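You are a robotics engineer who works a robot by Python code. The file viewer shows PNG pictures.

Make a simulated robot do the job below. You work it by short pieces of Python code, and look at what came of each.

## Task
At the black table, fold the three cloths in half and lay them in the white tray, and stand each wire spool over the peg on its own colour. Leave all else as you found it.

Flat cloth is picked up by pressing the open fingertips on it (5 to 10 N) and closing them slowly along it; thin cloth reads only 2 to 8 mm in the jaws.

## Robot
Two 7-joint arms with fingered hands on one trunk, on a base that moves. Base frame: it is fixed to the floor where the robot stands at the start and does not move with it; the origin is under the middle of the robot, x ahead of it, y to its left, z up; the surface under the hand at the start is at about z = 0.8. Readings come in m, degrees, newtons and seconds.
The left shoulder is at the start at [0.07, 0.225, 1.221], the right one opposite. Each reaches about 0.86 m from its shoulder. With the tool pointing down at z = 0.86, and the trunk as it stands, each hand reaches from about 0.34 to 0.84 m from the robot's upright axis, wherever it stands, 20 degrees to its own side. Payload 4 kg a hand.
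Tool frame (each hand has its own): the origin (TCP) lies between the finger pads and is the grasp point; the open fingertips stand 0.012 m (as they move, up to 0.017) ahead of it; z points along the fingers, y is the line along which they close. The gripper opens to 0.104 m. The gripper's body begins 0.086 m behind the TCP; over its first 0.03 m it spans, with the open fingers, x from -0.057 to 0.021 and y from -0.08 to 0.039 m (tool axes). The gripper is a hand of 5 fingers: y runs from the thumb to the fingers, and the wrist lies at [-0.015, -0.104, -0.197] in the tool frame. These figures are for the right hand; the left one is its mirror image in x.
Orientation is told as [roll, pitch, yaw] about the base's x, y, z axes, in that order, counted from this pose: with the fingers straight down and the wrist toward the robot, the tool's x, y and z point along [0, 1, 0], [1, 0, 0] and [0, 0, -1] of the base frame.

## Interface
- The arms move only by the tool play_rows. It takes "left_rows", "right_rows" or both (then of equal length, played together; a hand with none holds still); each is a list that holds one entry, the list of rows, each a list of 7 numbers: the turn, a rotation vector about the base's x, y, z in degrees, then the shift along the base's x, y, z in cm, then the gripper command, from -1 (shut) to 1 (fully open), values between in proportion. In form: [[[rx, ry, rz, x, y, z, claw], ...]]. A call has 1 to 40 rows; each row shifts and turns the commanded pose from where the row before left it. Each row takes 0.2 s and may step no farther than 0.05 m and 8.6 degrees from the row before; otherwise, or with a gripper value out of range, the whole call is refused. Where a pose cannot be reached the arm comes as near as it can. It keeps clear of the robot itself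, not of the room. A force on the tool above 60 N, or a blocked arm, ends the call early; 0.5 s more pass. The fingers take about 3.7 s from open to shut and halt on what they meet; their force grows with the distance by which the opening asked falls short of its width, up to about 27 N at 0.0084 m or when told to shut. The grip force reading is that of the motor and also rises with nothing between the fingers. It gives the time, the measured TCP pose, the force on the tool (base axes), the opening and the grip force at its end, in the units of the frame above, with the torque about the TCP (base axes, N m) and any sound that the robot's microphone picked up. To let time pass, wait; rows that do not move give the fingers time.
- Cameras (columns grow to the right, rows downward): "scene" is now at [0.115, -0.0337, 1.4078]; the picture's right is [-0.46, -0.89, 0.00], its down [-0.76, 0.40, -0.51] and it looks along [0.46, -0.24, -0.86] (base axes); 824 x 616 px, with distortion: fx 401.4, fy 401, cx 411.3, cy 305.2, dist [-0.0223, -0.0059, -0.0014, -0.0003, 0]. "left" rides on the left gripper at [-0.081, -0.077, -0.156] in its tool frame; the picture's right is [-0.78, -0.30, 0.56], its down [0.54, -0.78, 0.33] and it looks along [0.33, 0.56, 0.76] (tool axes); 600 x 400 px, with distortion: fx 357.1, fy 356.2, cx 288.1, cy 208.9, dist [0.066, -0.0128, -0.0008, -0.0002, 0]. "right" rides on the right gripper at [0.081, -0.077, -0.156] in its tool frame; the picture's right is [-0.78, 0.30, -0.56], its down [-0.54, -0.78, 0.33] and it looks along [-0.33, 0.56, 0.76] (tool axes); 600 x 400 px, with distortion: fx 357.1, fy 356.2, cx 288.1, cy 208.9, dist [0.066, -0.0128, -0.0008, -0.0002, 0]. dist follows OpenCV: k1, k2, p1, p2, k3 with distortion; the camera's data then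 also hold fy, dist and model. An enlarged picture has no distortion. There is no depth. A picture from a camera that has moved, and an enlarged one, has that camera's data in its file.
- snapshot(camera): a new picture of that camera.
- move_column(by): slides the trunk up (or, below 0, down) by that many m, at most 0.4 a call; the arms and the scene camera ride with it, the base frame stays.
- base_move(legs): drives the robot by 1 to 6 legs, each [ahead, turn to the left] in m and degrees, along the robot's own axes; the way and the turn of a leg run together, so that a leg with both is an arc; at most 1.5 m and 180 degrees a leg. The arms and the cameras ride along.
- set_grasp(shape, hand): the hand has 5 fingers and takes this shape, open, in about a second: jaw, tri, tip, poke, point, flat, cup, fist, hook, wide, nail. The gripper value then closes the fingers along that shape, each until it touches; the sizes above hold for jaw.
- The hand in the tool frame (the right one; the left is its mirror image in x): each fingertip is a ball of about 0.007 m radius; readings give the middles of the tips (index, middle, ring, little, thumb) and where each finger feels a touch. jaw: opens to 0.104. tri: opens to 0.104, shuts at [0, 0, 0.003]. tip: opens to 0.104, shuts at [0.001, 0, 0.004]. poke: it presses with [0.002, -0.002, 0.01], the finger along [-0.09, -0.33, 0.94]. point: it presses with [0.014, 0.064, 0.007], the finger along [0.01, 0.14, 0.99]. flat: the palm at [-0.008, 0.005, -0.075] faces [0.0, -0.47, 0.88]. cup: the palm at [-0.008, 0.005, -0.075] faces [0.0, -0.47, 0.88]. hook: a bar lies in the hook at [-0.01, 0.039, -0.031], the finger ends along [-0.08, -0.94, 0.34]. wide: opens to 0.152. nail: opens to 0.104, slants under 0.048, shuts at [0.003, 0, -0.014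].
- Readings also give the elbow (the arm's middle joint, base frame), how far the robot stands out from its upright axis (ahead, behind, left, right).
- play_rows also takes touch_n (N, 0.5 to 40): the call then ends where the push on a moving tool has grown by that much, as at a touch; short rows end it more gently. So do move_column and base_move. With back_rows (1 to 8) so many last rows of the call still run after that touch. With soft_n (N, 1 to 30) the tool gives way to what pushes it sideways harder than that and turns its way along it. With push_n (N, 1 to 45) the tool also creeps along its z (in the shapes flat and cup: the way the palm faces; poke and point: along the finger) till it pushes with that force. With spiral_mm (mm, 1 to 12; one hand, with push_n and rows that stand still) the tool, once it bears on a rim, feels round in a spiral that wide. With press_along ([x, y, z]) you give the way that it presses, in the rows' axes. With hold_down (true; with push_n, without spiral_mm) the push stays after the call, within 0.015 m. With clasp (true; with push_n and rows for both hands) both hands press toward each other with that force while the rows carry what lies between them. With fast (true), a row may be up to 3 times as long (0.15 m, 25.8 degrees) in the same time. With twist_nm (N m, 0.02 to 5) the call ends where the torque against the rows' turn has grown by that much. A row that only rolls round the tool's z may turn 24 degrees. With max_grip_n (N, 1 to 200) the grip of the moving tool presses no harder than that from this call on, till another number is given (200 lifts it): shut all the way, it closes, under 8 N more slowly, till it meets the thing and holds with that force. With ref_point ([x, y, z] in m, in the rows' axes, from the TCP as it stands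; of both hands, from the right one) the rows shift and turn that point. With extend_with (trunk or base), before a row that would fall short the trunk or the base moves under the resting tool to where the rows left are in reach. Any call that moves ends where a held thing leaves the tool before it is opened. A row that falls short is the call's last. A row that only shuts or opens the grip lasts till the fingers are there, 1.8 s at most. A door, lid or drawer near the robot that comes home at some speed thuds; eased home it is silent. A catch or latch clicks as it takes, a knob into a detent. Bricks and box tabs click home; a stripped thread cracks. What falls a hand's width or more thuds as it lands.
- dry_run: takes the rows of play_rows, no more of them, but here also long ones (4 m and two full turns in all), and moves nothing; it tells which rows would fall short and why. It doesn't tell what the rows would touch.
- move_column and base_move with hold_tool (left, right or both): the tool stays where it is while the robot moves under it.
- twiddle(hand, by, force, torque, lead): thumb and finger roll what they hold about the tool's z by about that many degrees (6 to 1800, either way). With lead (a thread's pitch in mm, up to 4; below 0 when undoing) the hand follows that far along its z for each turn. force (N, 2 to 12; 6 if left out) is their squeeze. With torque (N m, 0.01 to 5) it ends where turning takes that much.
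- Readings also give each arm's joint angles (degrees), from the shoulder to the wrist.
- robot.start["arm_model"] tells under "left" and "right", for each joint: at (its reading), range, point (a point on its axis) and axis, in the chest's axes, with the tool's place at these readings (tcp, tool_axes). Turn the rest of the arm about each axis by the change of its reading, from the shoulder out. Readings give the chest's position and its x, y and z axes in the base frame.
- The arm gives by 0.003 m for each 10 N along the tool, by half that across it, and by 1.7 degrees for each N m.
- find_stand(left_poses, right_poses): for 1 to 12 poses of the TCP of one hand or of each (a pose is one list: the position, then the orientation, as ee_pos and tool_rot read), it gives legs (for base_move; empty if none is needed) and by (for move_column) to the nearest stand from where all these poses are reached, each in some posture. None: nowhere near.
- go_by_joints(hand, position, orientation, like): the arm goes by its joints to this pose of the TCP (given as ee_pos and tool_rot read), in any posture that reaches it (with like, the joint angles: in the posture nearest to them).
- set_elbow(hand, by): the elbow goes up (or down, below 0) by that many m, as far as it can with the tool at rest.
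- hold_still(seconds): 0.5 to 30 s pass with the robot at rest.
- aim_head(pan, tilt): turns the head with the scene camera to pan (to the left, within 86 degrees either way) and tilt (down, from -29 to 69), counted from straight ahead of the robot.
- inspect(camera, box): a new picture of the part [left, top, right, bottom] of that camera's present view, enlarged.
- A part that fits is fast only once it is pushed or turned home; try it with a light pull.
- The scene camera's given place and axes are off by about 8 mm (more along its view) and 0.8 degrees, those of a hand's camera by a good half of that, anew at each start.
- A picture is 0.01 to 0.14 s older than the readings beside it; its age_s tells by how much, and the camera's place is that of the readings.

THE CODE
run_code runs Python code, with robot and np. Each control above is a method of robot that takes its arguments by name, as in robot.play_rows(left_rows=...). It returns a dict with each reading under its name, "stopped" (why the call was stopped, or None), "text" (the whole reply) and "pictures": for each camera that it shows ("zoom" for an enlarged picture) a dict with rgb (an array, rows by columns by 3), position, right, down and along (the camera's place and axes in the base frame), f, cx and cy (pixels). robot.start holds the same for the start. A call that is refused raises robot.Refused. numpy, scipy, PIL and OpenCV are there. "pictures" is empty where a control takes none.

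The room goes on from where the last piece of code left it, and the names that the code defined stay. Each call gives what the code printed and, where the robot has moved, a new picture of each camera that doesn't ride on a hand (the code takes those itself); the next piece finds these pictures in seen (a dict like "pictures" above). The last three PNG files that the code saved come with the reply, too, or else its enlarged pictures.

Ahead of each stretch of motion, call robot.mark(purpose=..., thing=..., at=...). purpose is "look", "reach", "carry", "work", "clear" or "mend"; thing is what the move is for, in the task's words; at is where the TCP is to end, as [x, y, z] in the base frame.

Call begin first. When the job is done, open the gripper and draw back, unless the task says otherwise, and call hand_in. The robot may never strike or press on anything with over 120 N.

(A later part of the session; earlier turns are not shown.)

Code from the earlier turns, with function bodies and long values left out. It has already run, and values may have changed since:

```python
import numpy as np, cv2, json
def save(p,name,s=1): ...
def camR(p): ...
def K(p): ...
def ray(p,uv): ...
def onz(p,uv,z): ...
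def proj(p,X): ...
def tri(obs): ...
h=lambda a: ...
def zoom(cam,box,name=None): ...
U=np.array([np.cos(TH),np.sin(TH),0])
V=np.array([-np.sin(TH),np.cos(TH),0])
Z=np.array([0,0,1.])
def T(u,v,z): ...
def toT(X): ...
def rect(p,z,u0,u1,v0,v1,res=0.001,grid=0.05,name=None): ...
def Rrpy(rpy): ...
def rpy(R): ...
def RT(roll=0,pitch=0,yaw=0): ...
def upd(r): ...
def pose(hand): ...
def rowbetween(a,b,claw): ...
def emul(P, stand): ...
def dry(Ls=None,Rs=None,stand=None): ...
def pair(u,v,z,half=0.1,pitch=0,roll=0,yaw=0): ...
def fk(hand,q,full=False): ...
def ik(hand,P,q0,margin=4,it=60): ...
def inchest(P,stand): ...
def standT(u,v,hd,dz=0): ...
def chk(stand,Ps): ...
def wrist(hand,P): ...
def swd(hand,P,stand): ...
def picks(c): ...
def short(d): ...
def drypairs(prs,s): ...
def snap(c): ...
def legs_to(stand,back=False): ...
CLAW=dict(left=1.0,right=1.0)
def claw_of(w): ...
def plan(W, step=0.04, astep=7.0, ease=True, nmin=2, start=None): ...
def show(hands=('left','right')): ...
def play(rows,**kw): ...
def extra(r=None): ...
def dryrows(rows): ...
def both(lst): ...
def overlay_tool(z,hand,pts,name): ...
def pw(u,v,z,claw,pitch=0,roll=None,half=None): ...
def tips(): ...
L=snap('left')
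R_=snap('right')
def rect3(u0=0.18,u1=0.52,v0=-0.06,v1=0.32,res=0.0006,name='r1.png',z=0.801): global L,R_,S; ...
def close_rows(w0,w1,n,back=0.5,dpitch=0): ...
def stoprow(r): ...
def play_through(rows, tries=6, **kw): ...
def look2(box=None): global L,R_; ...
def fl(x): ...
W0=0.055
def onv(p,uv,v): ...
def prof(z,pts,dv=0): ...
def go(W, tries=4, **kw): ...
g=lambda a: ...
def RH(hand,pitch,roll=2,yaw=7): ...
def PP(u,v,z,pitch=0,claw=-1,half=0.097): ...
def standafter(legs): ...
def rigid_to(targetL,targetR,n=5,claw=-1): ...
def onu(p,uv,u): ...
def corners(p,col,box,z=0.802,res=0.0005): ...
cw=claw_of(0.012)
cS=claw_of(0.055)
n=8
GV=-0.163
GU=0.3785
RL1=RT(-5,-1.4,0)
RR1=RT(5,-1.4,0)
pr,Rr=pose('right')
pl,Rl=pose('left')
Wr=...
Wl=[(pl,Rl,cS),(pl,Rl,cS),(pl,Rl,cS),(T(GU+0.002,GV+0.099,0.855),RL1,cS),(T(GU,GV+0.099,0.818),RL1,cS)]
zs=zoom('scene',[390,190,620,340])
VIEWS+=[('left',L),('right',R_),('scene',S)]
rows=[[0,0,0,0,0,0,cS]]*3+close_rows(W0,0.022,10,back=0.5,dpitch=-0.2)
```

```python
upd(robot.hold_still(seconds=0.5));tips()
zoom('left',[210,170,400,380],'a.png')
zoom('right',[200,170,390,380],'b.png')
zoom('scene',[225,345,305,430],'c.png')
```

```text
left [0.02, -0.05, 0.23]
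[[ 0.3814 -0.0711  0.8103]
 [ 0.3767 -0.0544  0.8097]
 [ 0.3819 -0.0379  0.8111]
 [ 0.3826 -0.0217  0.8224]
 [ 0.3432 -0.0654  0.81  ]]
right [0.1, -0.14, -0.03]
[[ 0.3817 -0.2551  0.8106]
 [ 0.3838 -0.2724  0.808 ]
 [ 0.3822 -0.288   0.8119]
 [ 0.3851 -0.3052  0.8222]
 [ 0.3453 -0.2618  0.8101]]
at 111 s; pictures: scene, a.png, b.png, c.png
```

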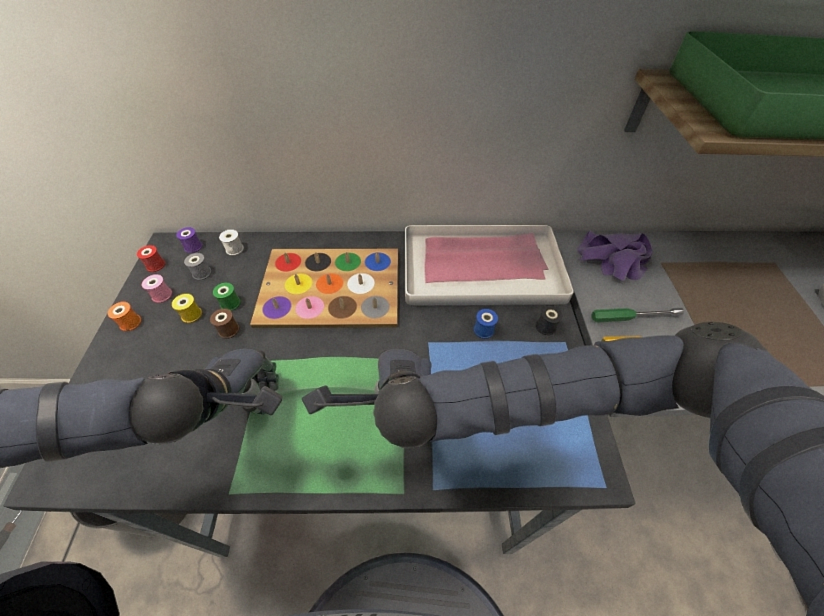

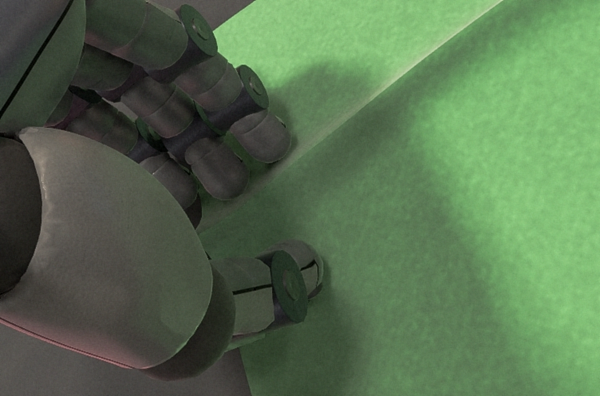

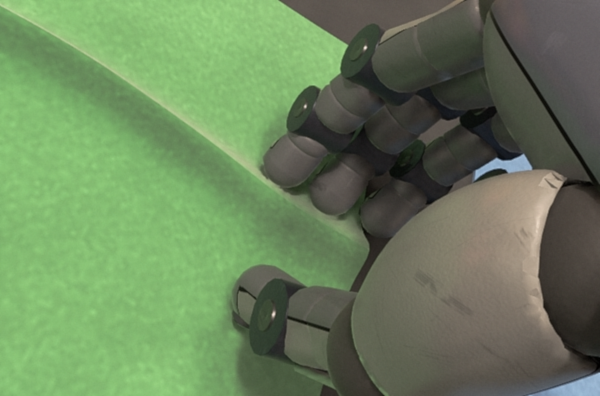

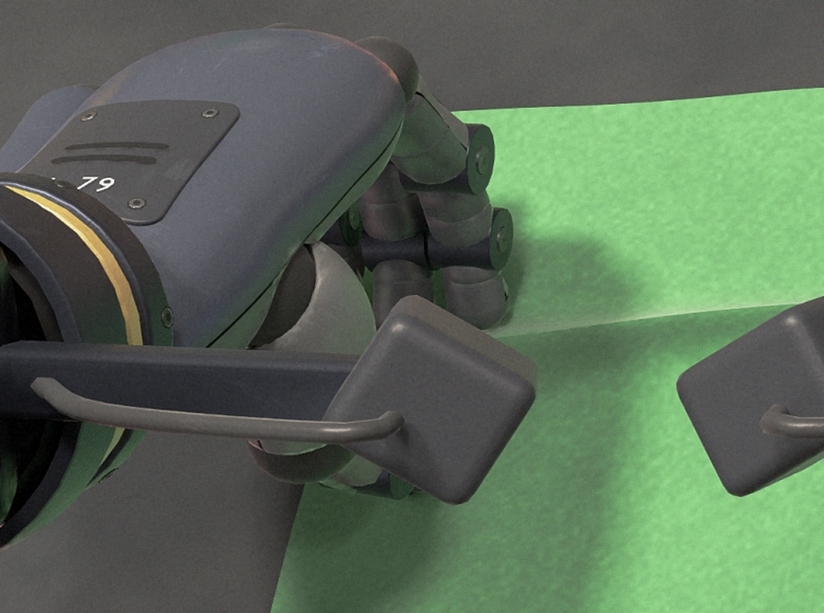

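```python
robot.mark(purpose='work',thing='green cloth',at=list(T(0.328,GV-0.099,0.816)))
CLAW.update(left=claw_of(0.022),right=claw_of(0.022));c=claw_of(0.031)
RL2=RT(-5,-1.0,0);RR2=RT(5,-1.0,0)
Wl=[(T(0.362,GV+0.0985,0.8175),RL2,claw_of(0.023)),(T(0.328,GV+0.0985,0.8175),RL2,c)]
Wr=[(T(0.362,GV-0.099,0.8175),RR2,claw_of(0.023)),(T(0.328,GV-0.099,0.8175),RR2,c)]
go(dict(left=Wl,right=Wr),step=0.005);show();tips()
rect3(0.18,0.52,-0.35,0.03);look2([215,340,425,510])
```

```text
t 114.0 stopped: None
  left uvz [ 0.3285 -0.064   0.8153] rpy [-5.3 -1.2  0. ] F [0.3, -1.3, -0.9] w 0.0286 gf 0.1 q [33.3, 75.4, -82.4, 134.6, 2.6, -58.1, 93.9]
  right uvz [ 0.3261 -0.262   0.8148] rpy [ 5.  -0.8 -0.1] F [0.9, -0.5, 0.9] w 0.0322 gf 0.1 q [59.5, 12.3, -104.9, 113.9, 16.2, -89.2, 106.2]
left [0.14, -0.1, 0.25]
[[ 0.3504 -0.0709  0.8124]
 [ 0.3506 -0.0535  0.8108]
 [ 0.3513 -0.036   0.8124]
 [ 0.353  -0.0203  0.8235]
 [ 0.3056 -0.0642  0.8115]]
right [0.55, 0.16, 0.09]
[[ 0.3478 -0.256   0.8114]
 [ 0.3496 -0.2733  0.8107]
 [ 0.3487 -0.2893  0.8113]
 [ 0.3508 -0.3067  0.8238]
 [ 0.3034 -0.262   0.8113]]
at 114 s; pictures: scene, r1.png, r2.png, r3.png
```

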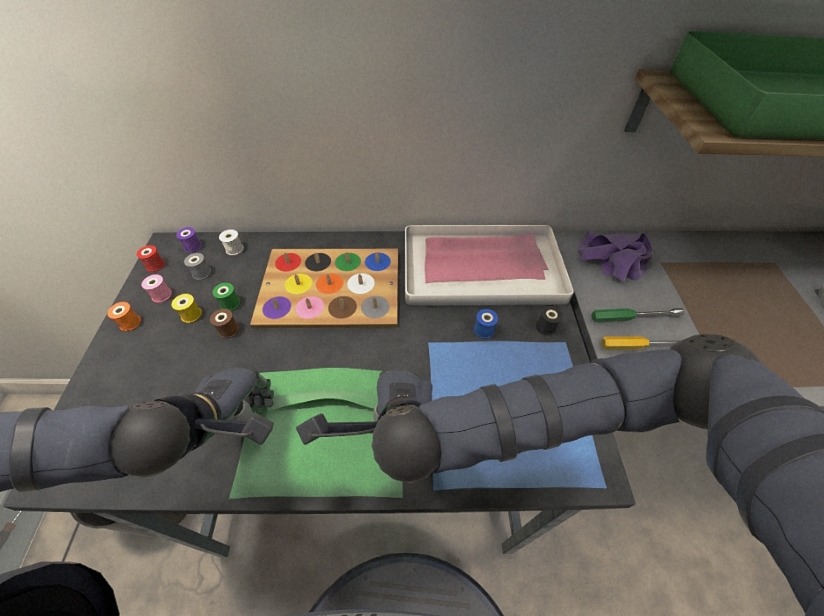

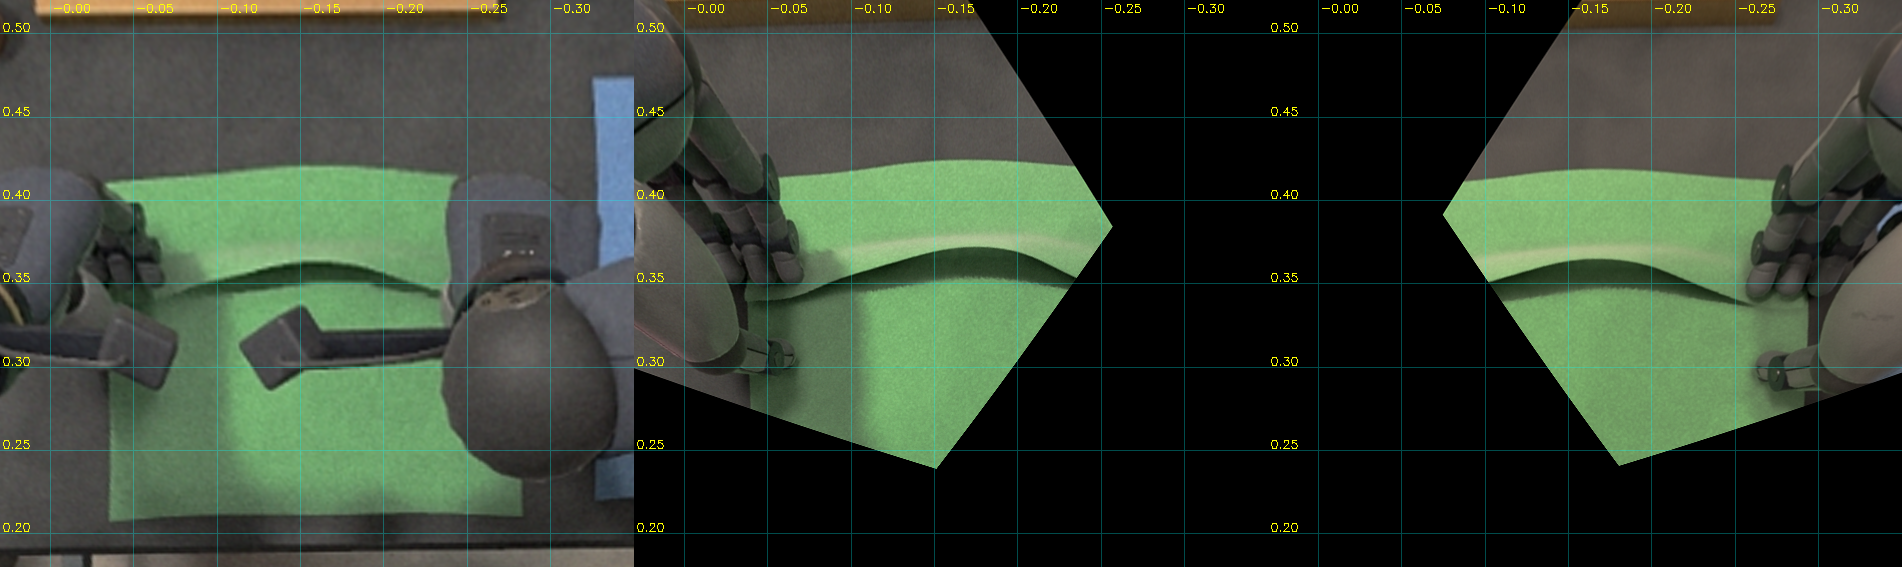

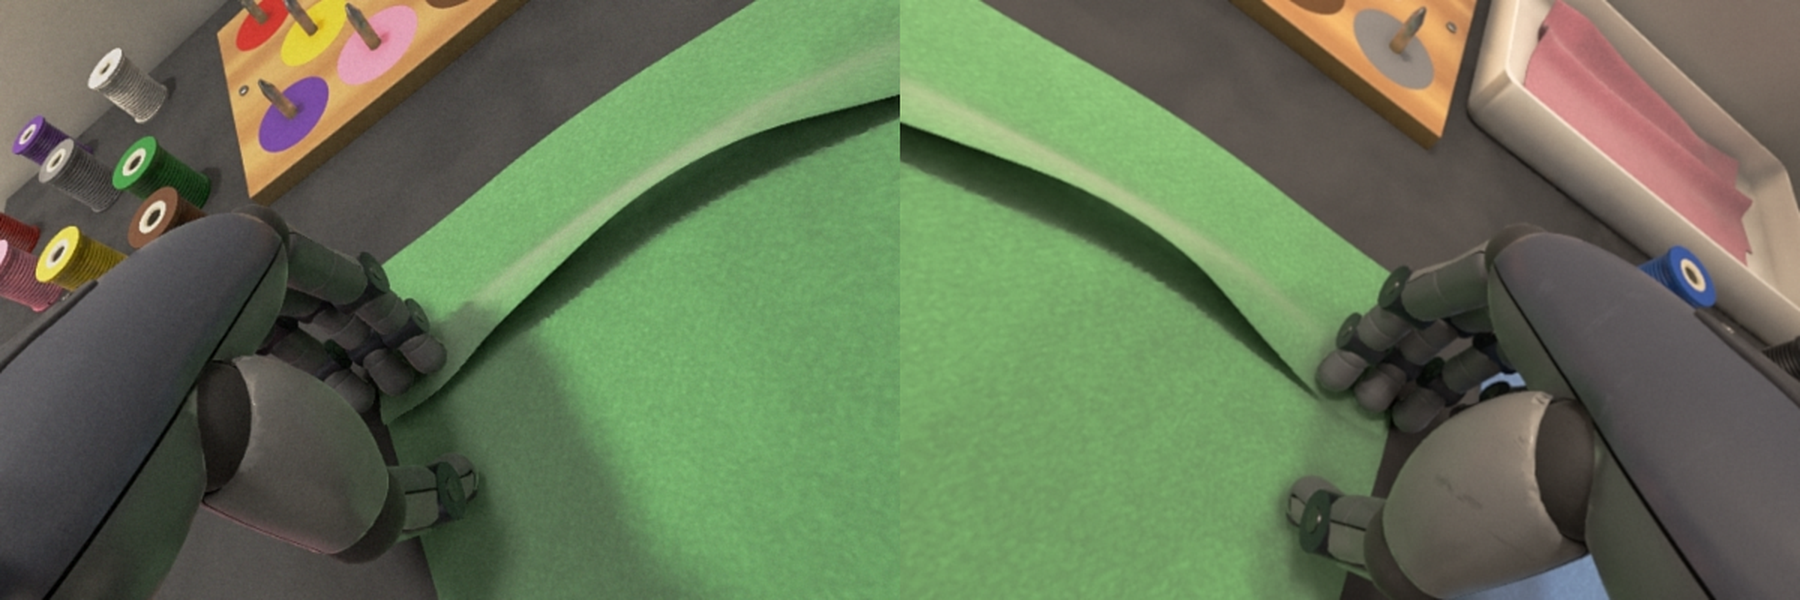

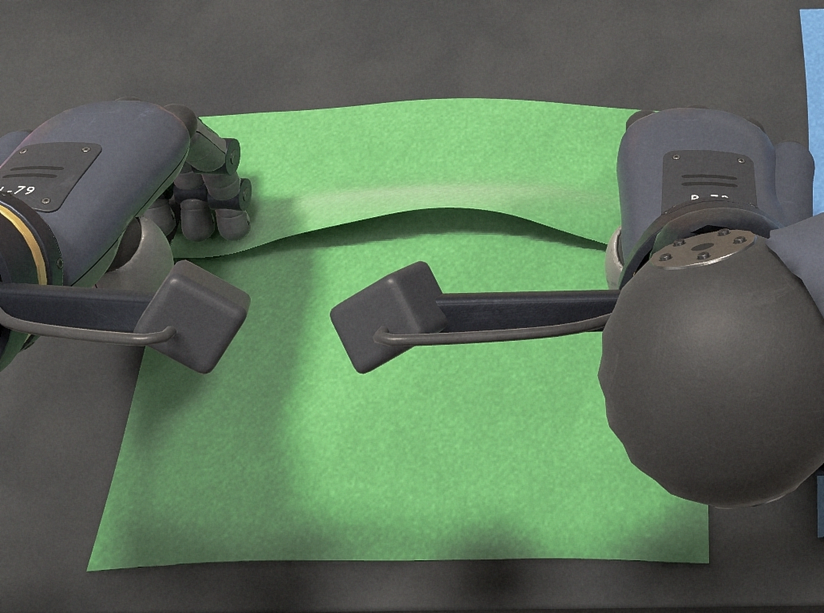

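```python
robot.mark(purpose='mend',thing='green cloth',at=list(T(0.388,GV-0.099,0.815)))
n=9;c=claw_of(0.031)
rows=[fl(list(V*5)+[0,0,0.12,c])]+[fl([0,0,0]+list(U*6.0/n)+[c]) for i in range(n)]
r=play_through(dict(left=rows,right=rows),push_n=2.5);show();tips()
rect3(0.18,0.52,-0.35,0.03);look2([215,330,425,510])
```

```text
t 116.5 stopped: None
  left uvz [ 0.3854 -0.0654  0.8148] rpy [-5.2  3.9  0. ] F [-3.7, 0.6, 5.1] w 0.031 gf 0.2 q [41.4, 69.9, -78.5, 124.4, 23.0, -56.3, 80.5]
  right uvz [ 0.3842 -0.2624  0.8143] rpy [ 4.9  4.3 -0.1] F [-4.2, -0.3, 4.3] w 0.0318 gf 0.0 q [61.8, 12.7, -98.4, 103.2, 26.5, -80.0, 96.3]
left [0.0, -0.11, 0.27]
[[ 0.4069 -0.0722  0.8099]
 [ 0.407  -0.0549  0.8083]
 [ 0.4078 -0.0374  0.8099]
 [ 0.4105 -0.0217  0.8209]
 [ 0.3622 -0.0656  0.8131]]
right [0.35, -0.06, -0.05]
[[ 0.4055 -0.2564  0.809 ]
 [ 0.4056 -0.2726  0.8089]
 [ 0.4064 -0.2896  0.8089]
 [ 0.4096 -0.307   0.8211]
 [ 0.3614 -0.2623  0.8128]]
at 116 s; pictures: scene, r1.png, r2.png, r3.png
```

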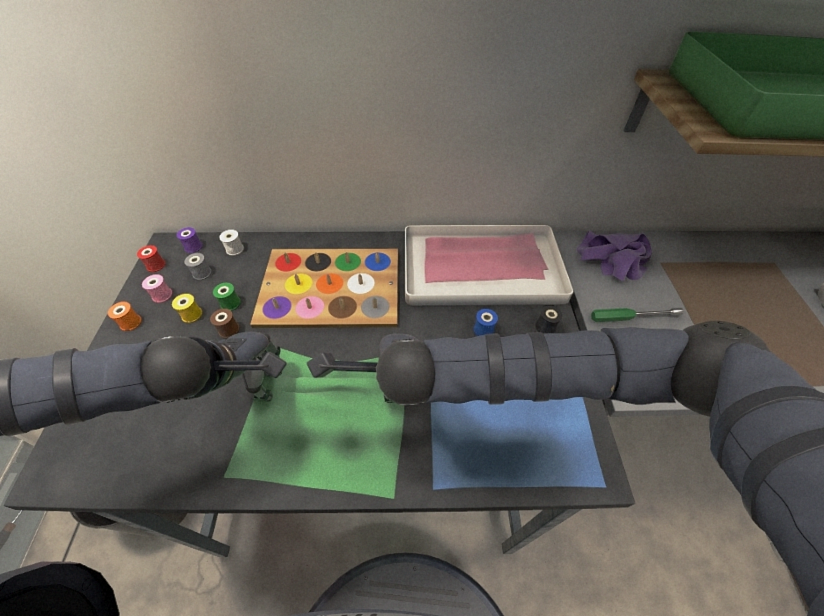

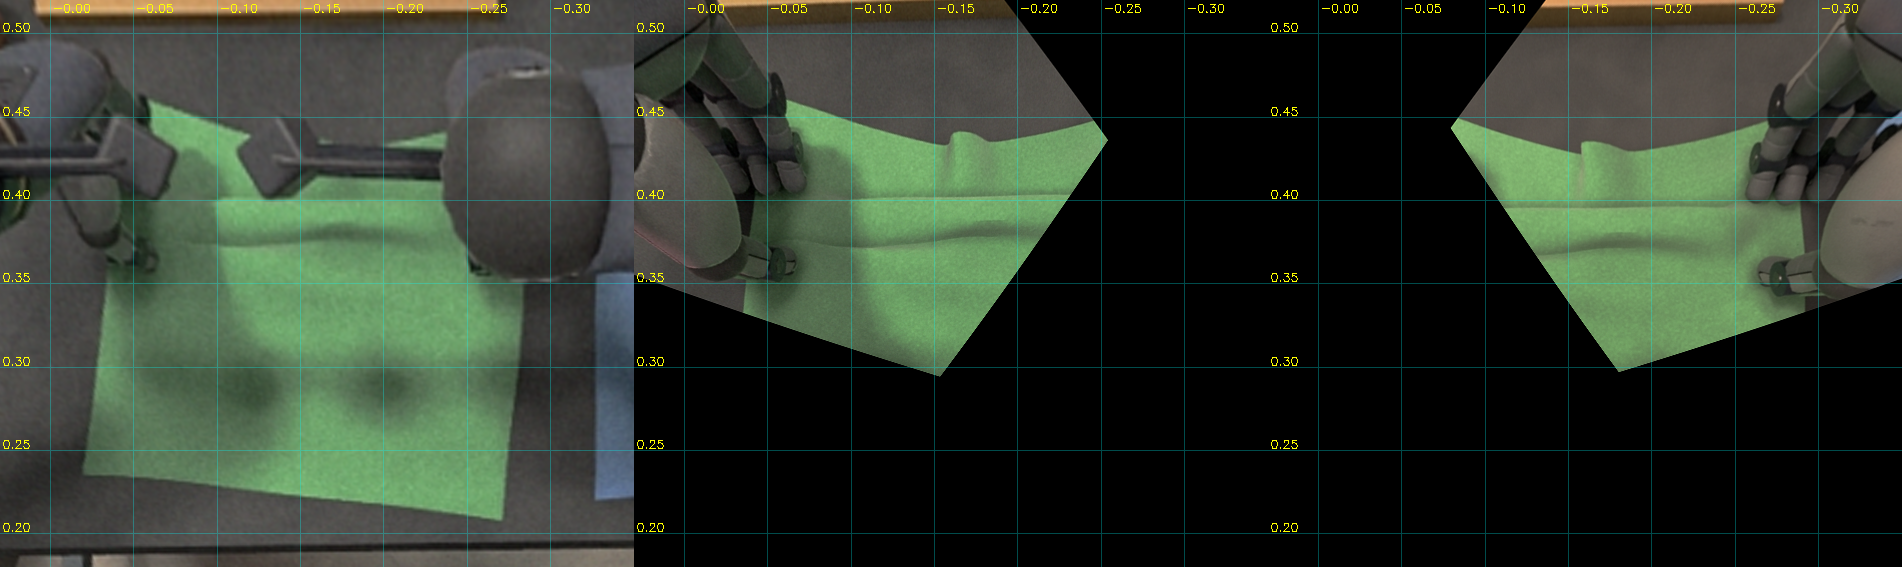

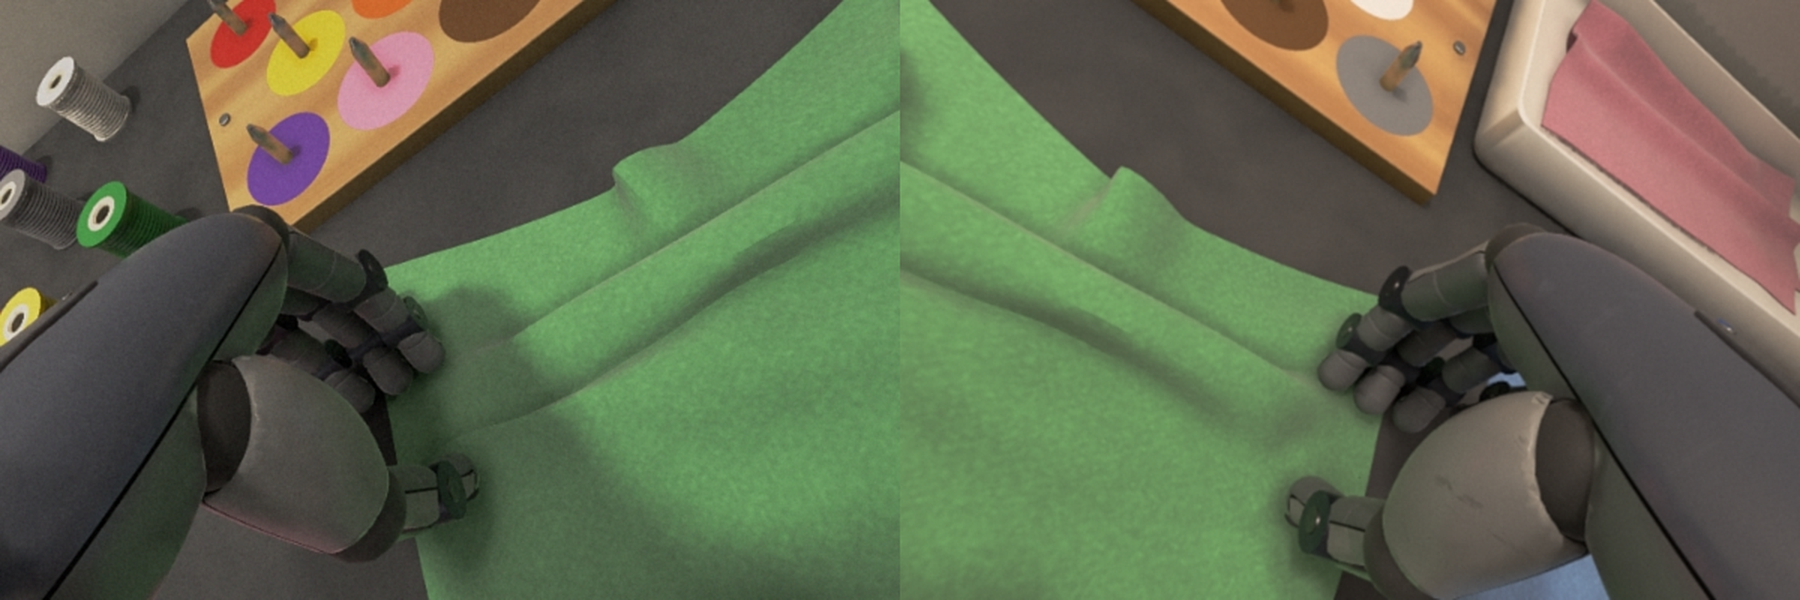

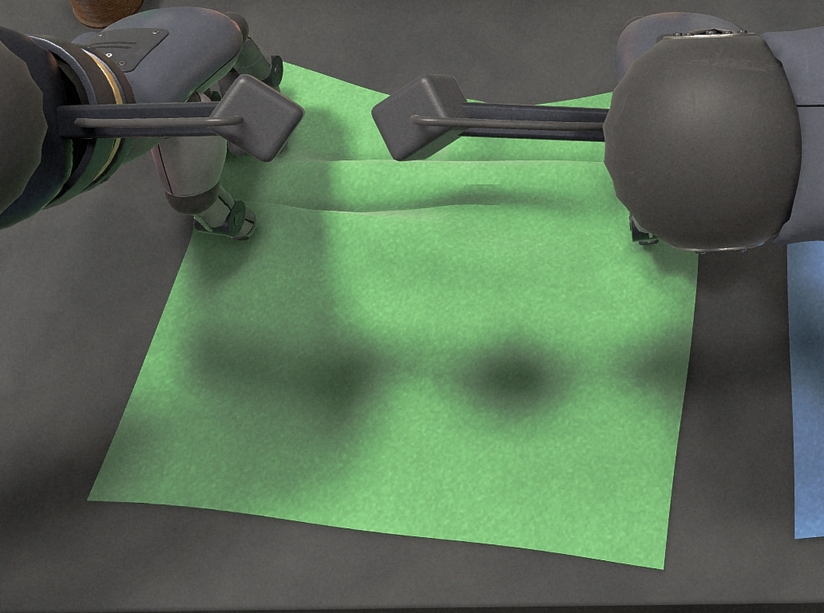

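```python
robot.mark(purpose='mend',thing='green cloth',at=list(T(0.372,GV+0.099,0.813)))
n=8;ws=np.linspace(0.031,0.058,n+1)[1:]
rows=[fl(list(V*-5.6)+[0,0,-0.2,claw_of(0.031)]),[0,0,0,0,0,0,claw_of(0.031)]]+[fl([0,0,0]+list(-U*1.35/n)+[claw_of(w)]) for w in ws]
r=play_through(dict(left=rows),push_n=4);show();tips()
rect3(0.18,0.52,-0.35,0.03);look2([215,330,425,510])
```

```text
t 119.0 stopped: None
  left uvz [ 0.3747 -0.0646  0.8137] rpy [-5.1 -1.7 -0. ] F [2.7, -0.1, 2.7] w 0.0614 gf 8.2 q [36.2, 71.6, -78.5, 127.8, 9.9, -55.9, 87.9]
  right uvz [ 0.3845 -0.2622  0.8148] rpy [ 4.9  4.3 -0.1] F [-5.8, 0.0, 6.0] w 0.0314 gf 0.1 q [61.8, 12.7, -98.4, 103.3, 26.5, -80.1, 96.3]
left [0.04, 0.11, 0.09]
[[ 0.411  -0.071   0.8116]
 [ 0.4101 -0.0542  0.8098]
 [ 0.4107 -0.0371  0.8112]
 [ 0.4123 -0.022   0.8234]
 [ 0.3354 -0.0644  0.8095]]
right [0.16, -0.13, -0.14]
[[ 0.4058 -0.2562  0.8095]
 [ 0.4055 -0.2728  0.809 ]
 [ 0.4067 -0.2894  0.8094]
 [ 0.4099 -0.3069  0.8216]
 [ 0.3616 -0.2622  0.8133]]
at 119 s; pictures: scene, r1.png, r2.png, r3.png
```

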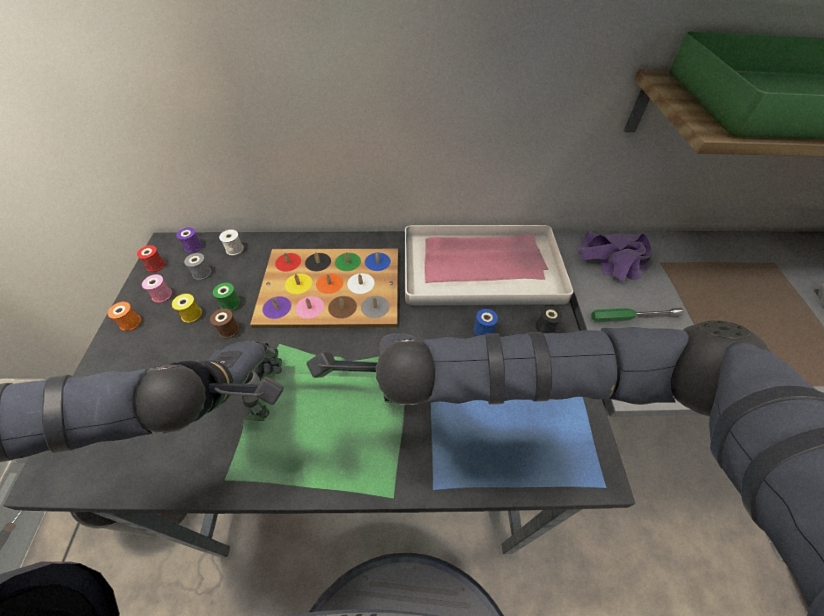

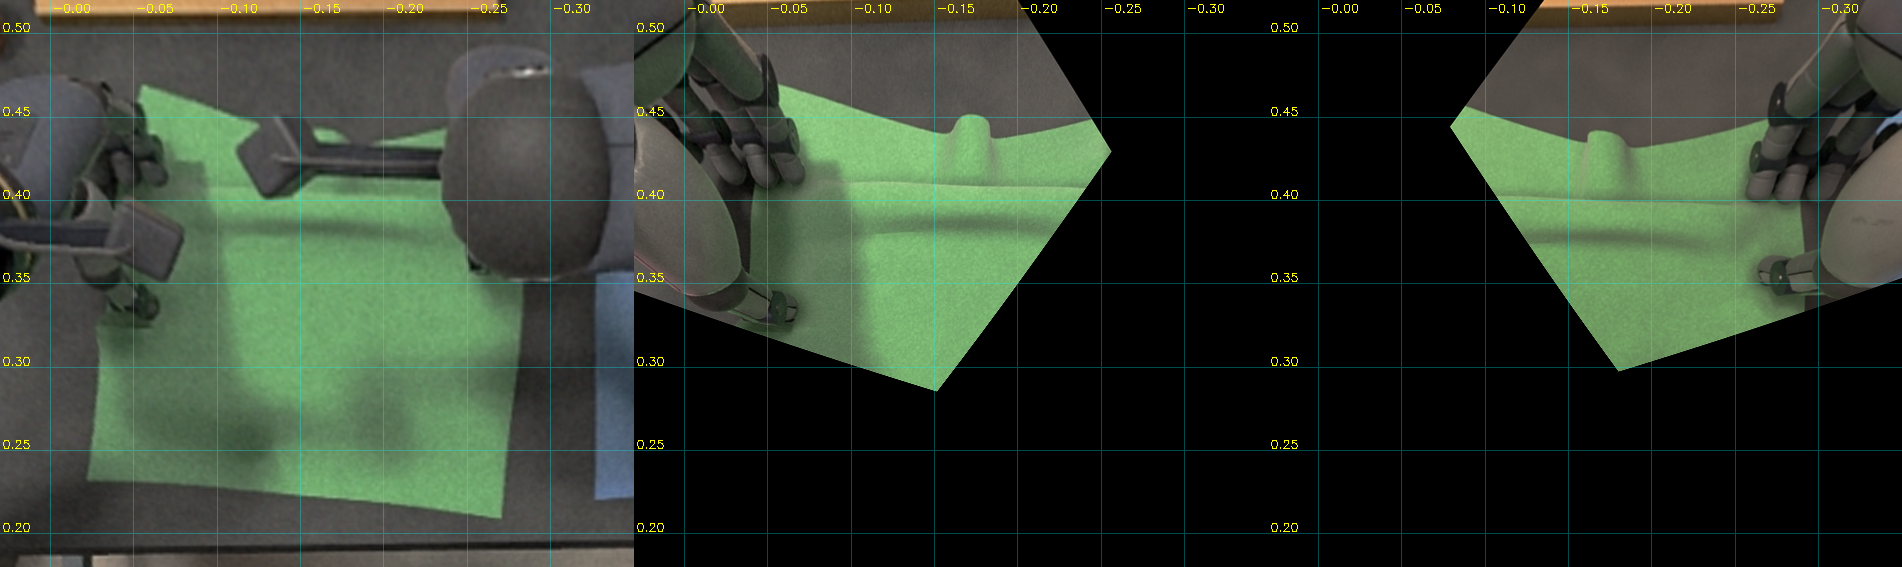

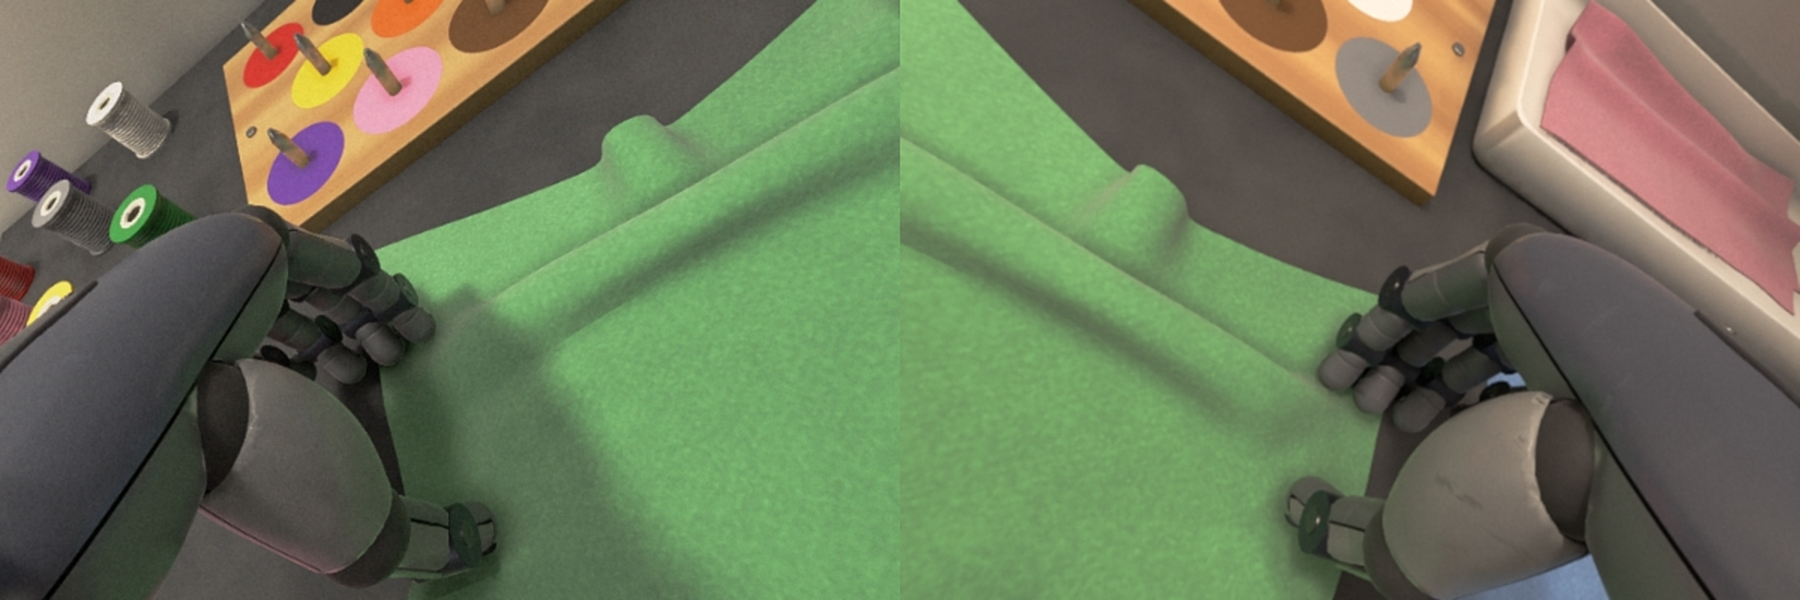

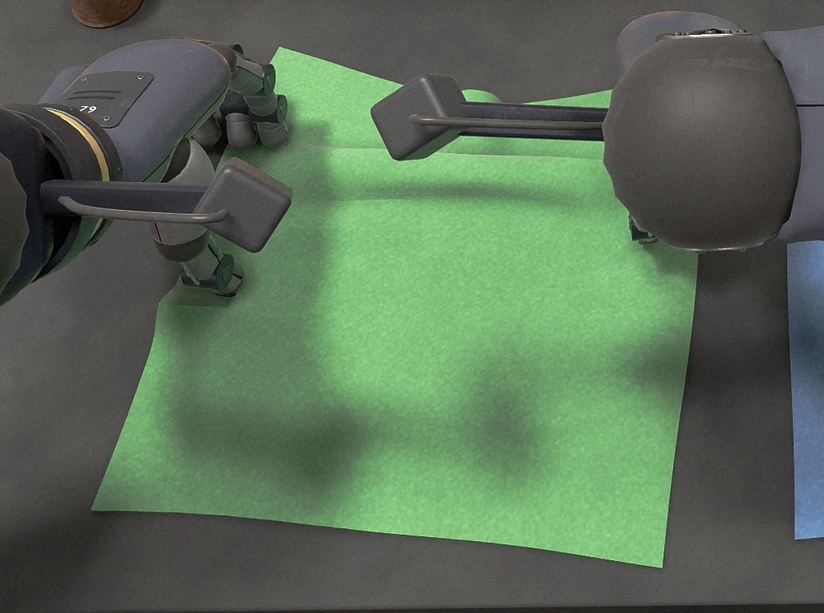

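```python
W2=0.044;c=claw_of(W2);CLAW.update(left=claw_of(0.058),right=claw_of(0.031))
RL=RT(-2,-0.7,-7);RR=RT(2,-0.7,7)
tl=T(0.3445,-0.062,0);tr=T(0.3365,-0.261,0)
robot.mark(purpose='reach',thing='green cloth',at=list(tr+Z*0.815))
Wl=[(pose('left')[0]+[0,0,0.014],RT(-4.5,-1.5,-1),claw_of(0.058)),(tl+Z*0.828+U*0.002,RL,c)]
Wr=[(pose('right')[0]+[0,0,0.014],RT(4.5,3,1),claw_of(0.031)),(tr+Z*0.828+U*0.002,RR,c)]
go(dict(left=Wl,right=Wr),step=0.012)
go(dict(left=[(tl+Z*0.8165,RL,c)],right=[(tr+Z*0.8165,RR,c)]),step=0.006,ease=False);show();tips()
robot.mark(purpose='work',thing='green cloth',at=list(tr-U*0.02+Z*0.812))
rows=[[0,0,0,0,0,0,c]]*2+close_rows(W2,0.018,8,back=0.55,dpitch=-0.1)
r=play_through(dict(left=rows,right=rows),push_n=3.5);show();tips()
rect3(0.18,0.52,-0.35,0.03);look2([215,330,425,510])
```

```text
again stopped in row 3 (left hand): 
t 122.7 stopped: None
  left uvz [ 0.3438 -0.0622  0.8166] rpy [-2.2 -0.8 -6.8] F [-0.3, -0.1, 0.1] w 0.0445 gf 0.1 q [34.4, 74.9, -79.8, 132.1, 8.1, -54.7, 82.9]
  right uvz [ 0.3359 -0.2607  0.8169] rpy [ 1.9 -0.8  6.9] F [-0.4, -1.4, 0.8] w 0.0444 gf 0.1 q [60.7, 12.7, -104.1, 112.6, 17.6, -85.7, 97.8]
left [0.16, 0.0, 0.34]
[[ 0.3718 -0.0717  0.8128]
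 [ 0.374  -0.0543  0.8129]
 [ 0.3768 -0.0378  0.8155]
 [ 0.3804 -0.0233  0.8272]
 [ 0.3143 -0.058   0.8128]]
right [0.51, 0.0, 0.12]
[[ 0.3641 -0.2507  0.8134]
 [ 0.3658 -0.2674  0.8123]
 [ 0.3692 -0.2846  0.8152]
 [ 0.3725 -0.2996  0.8282]
 [ 0.3057 -0.2646  0.8139]]
stop stopped in row 10 (left hand): the held  0.0161 0.0168
t 125.3 stopped: stopped in row 10 (left hand): the held thing left the tool; the commanded pose is now the measured one
  left uvz [ 0.3304 -0.0624  0.8114] rpy [-2.2 -0.8 -6.9] F [0.7, -0.2, 1.4] w 0.0161 gf 13.3 q [32.2, 75.3, -80.3, 133.2, 4.8, -55.1, 84.9]
  right uvz [ 0.3223 -0.2605  0.8139] rpy [ 1.9 -0.8  6.9] F [1.3, -0.5, 0.3] w 0.0168 gf 0.1 q [59.4, 12.5, -104.8, 114.0, 16.1, -87.4, 98.7]
left [0.14, 0.11, 0.19]
[[ 0.3392 -0.0689  0.8097]
 [ 0.3464 -0.0532  0.8094]
 [ 0.3465 -0.0358  0.8106]
 [ 0.3496 -0.0219  0.8214]
 [ 0.329  -0.0634  0.813 ]]
right [0.36, 0.38, -0.03]
[[ 0.3378 -0.2526  0.8104]
 [ 0.3396 -0.2699  0.8099]
 [ 0.3416 -0.2873  0.812 ]
 [ 0.3451 -0.3003  0.8249]
 [ 0.3058 -0.2623  0.8109]]
at 125 s; pictures: scene, r1.png, r2.png, r3.png
```

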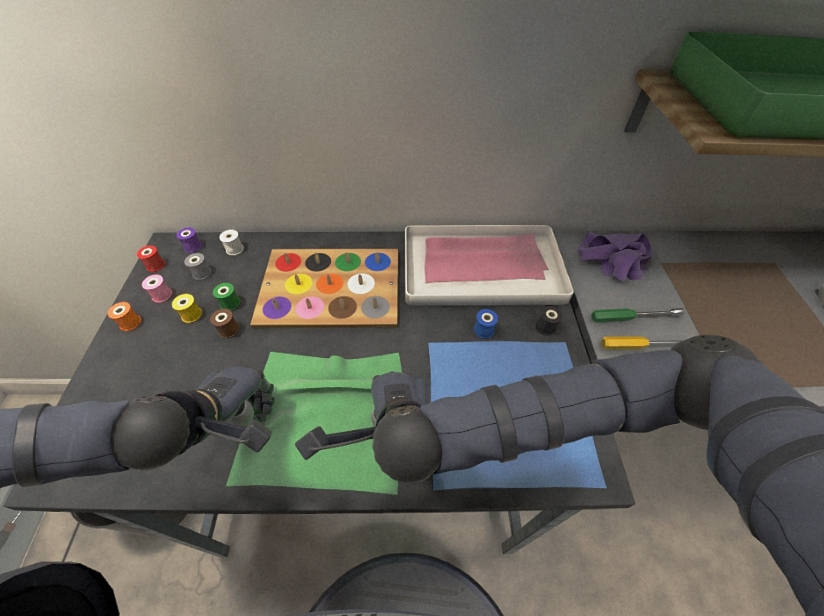

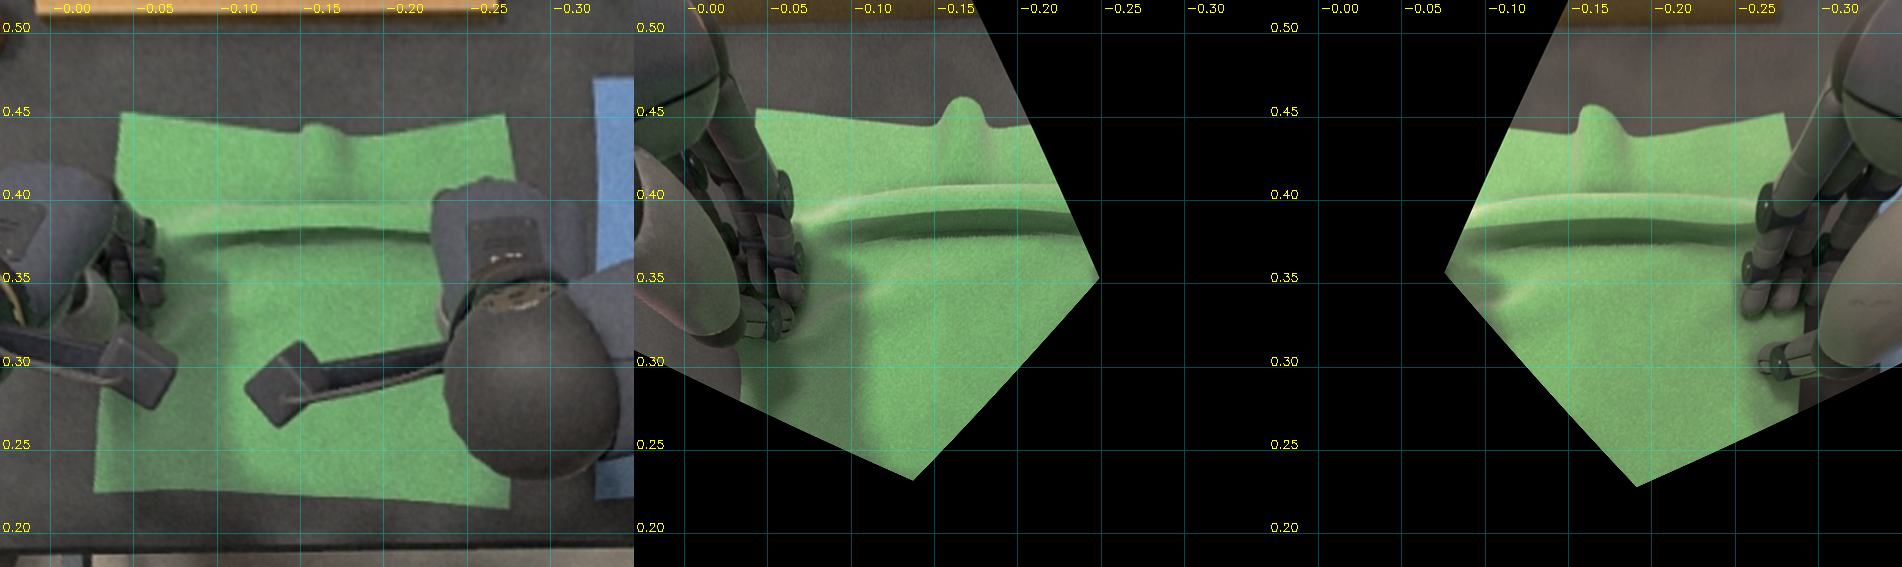

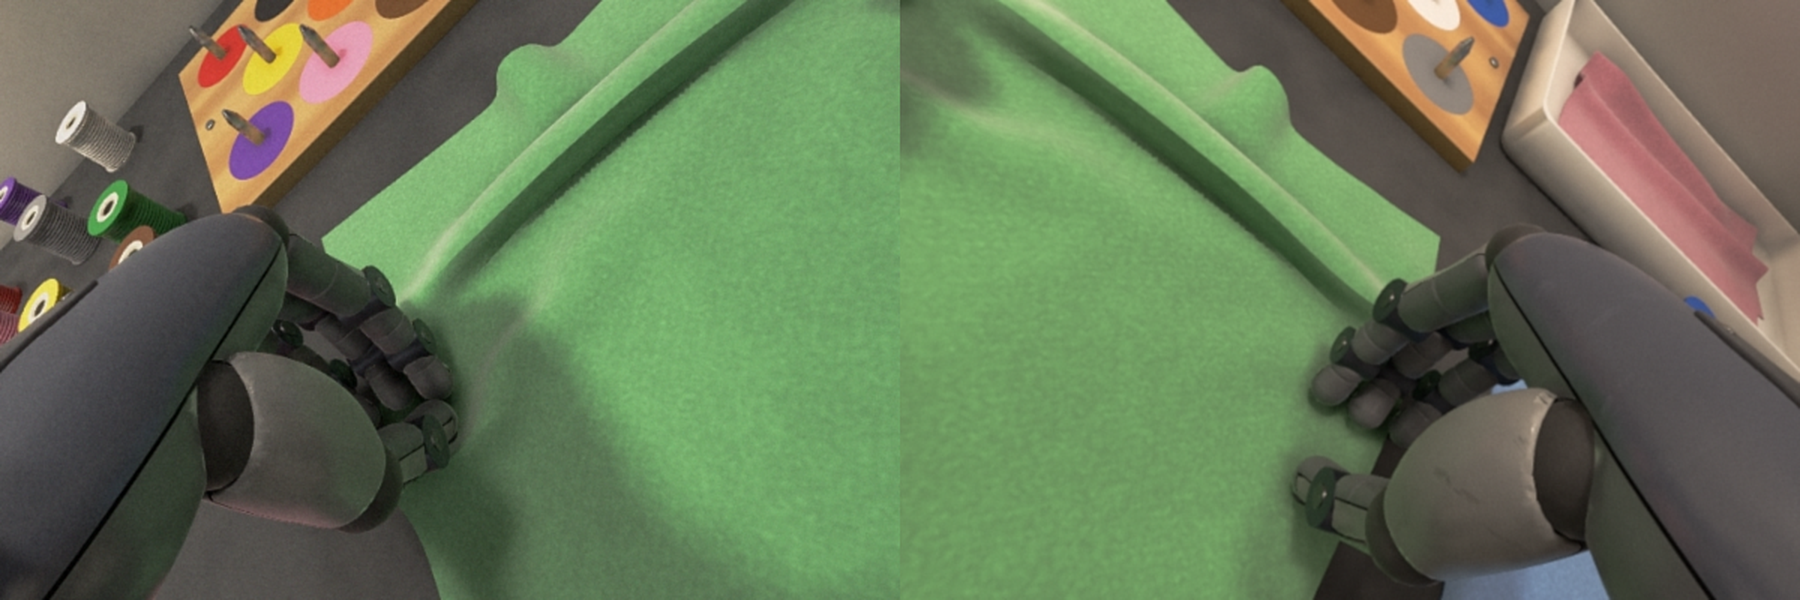

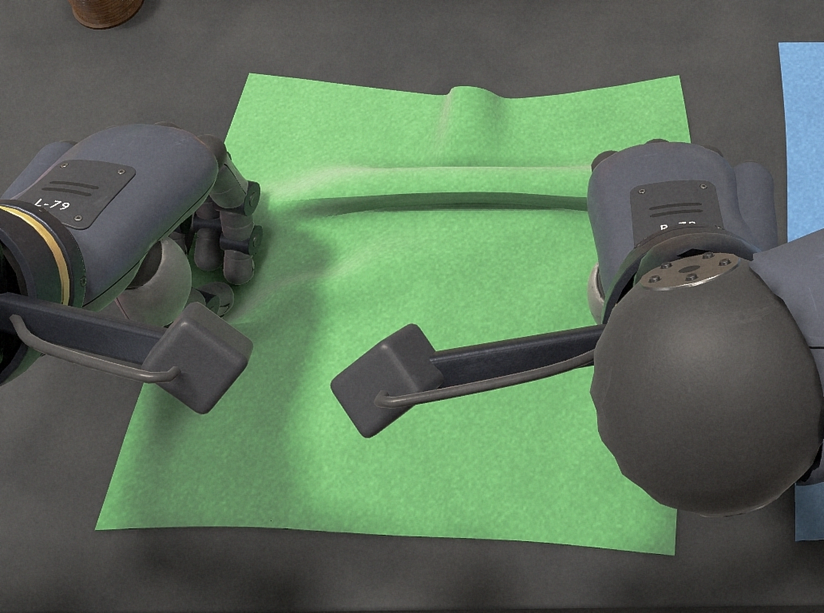

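```python
CLAW.update(left=claw_of(0.018),right=claw_of(0.018))
robot.mark(purpose='mend',thing='green cloth',at=list(T(0.327,-0.261,0.83)))
Wl=[(pose('left')[0]+[0,0,0.018],RT(-2.5,-0.8,-6),claw_of(0.022)),(T(0.333,-0.062,0.836),RL1,cS)]
Wr=[(pose('right')[0]+[0,0,0.016],RT(2.5,-0.8,6),claw_of(0.022)),(T(0.327,-0.261,0.836),RR1,cS)]
go(dict(left=Wl,right=Wr),step=0.008,astep=1.5);show();tips()
rect3(0.18,0.52,-0.35,0.03);look2([215,335,325,500])
```

```text
t 127.6 stopped: None
  left uvz [ 0.3331 -0.0624  0.8356] rpy [-4.9 -1.4  0.1] F [0.1, -0.3, 0.5] w 0.0532 gf 0.0 q [32.4, 76.8, -77.7, 136.9, 6.5, -59.5, 90.9]
  right uvz [ 0.3277 -0.2612  0.8361] rpy [ 4.9 -1.3  0.2] F [-1.9, -0.4, 0.8] w 0.0535 gf 0.0 q [58.5, 12.8, -100.9, 116.1, 16.2, -92.2, 102.8]
left [0.08, 0.02, 0.24]
[[ 0.3674 -0.0691  0.833 ]
 [ 0.367  -0.0517  0.8314]
 [ 0.3687 -0.0342  0.834 ]
 [ 0.3702 -0.0186  0.8445]
 [ 0.2969 -0.0615  0.8315]]
right [0.21, 0.04, 0.01]
[[ 0.3621 -0.2546  0.8332]
 [ 0.3628 -0.2713  0.8316]
 [ 0.3621 -0.288   0.8349]
 [ 0.3645 -0.3052  0.8456]
 [ 0.2918 -0.2608  0.8329]]
at 128 s; pictures: scene, r1.png, r2.png, r3.png
```

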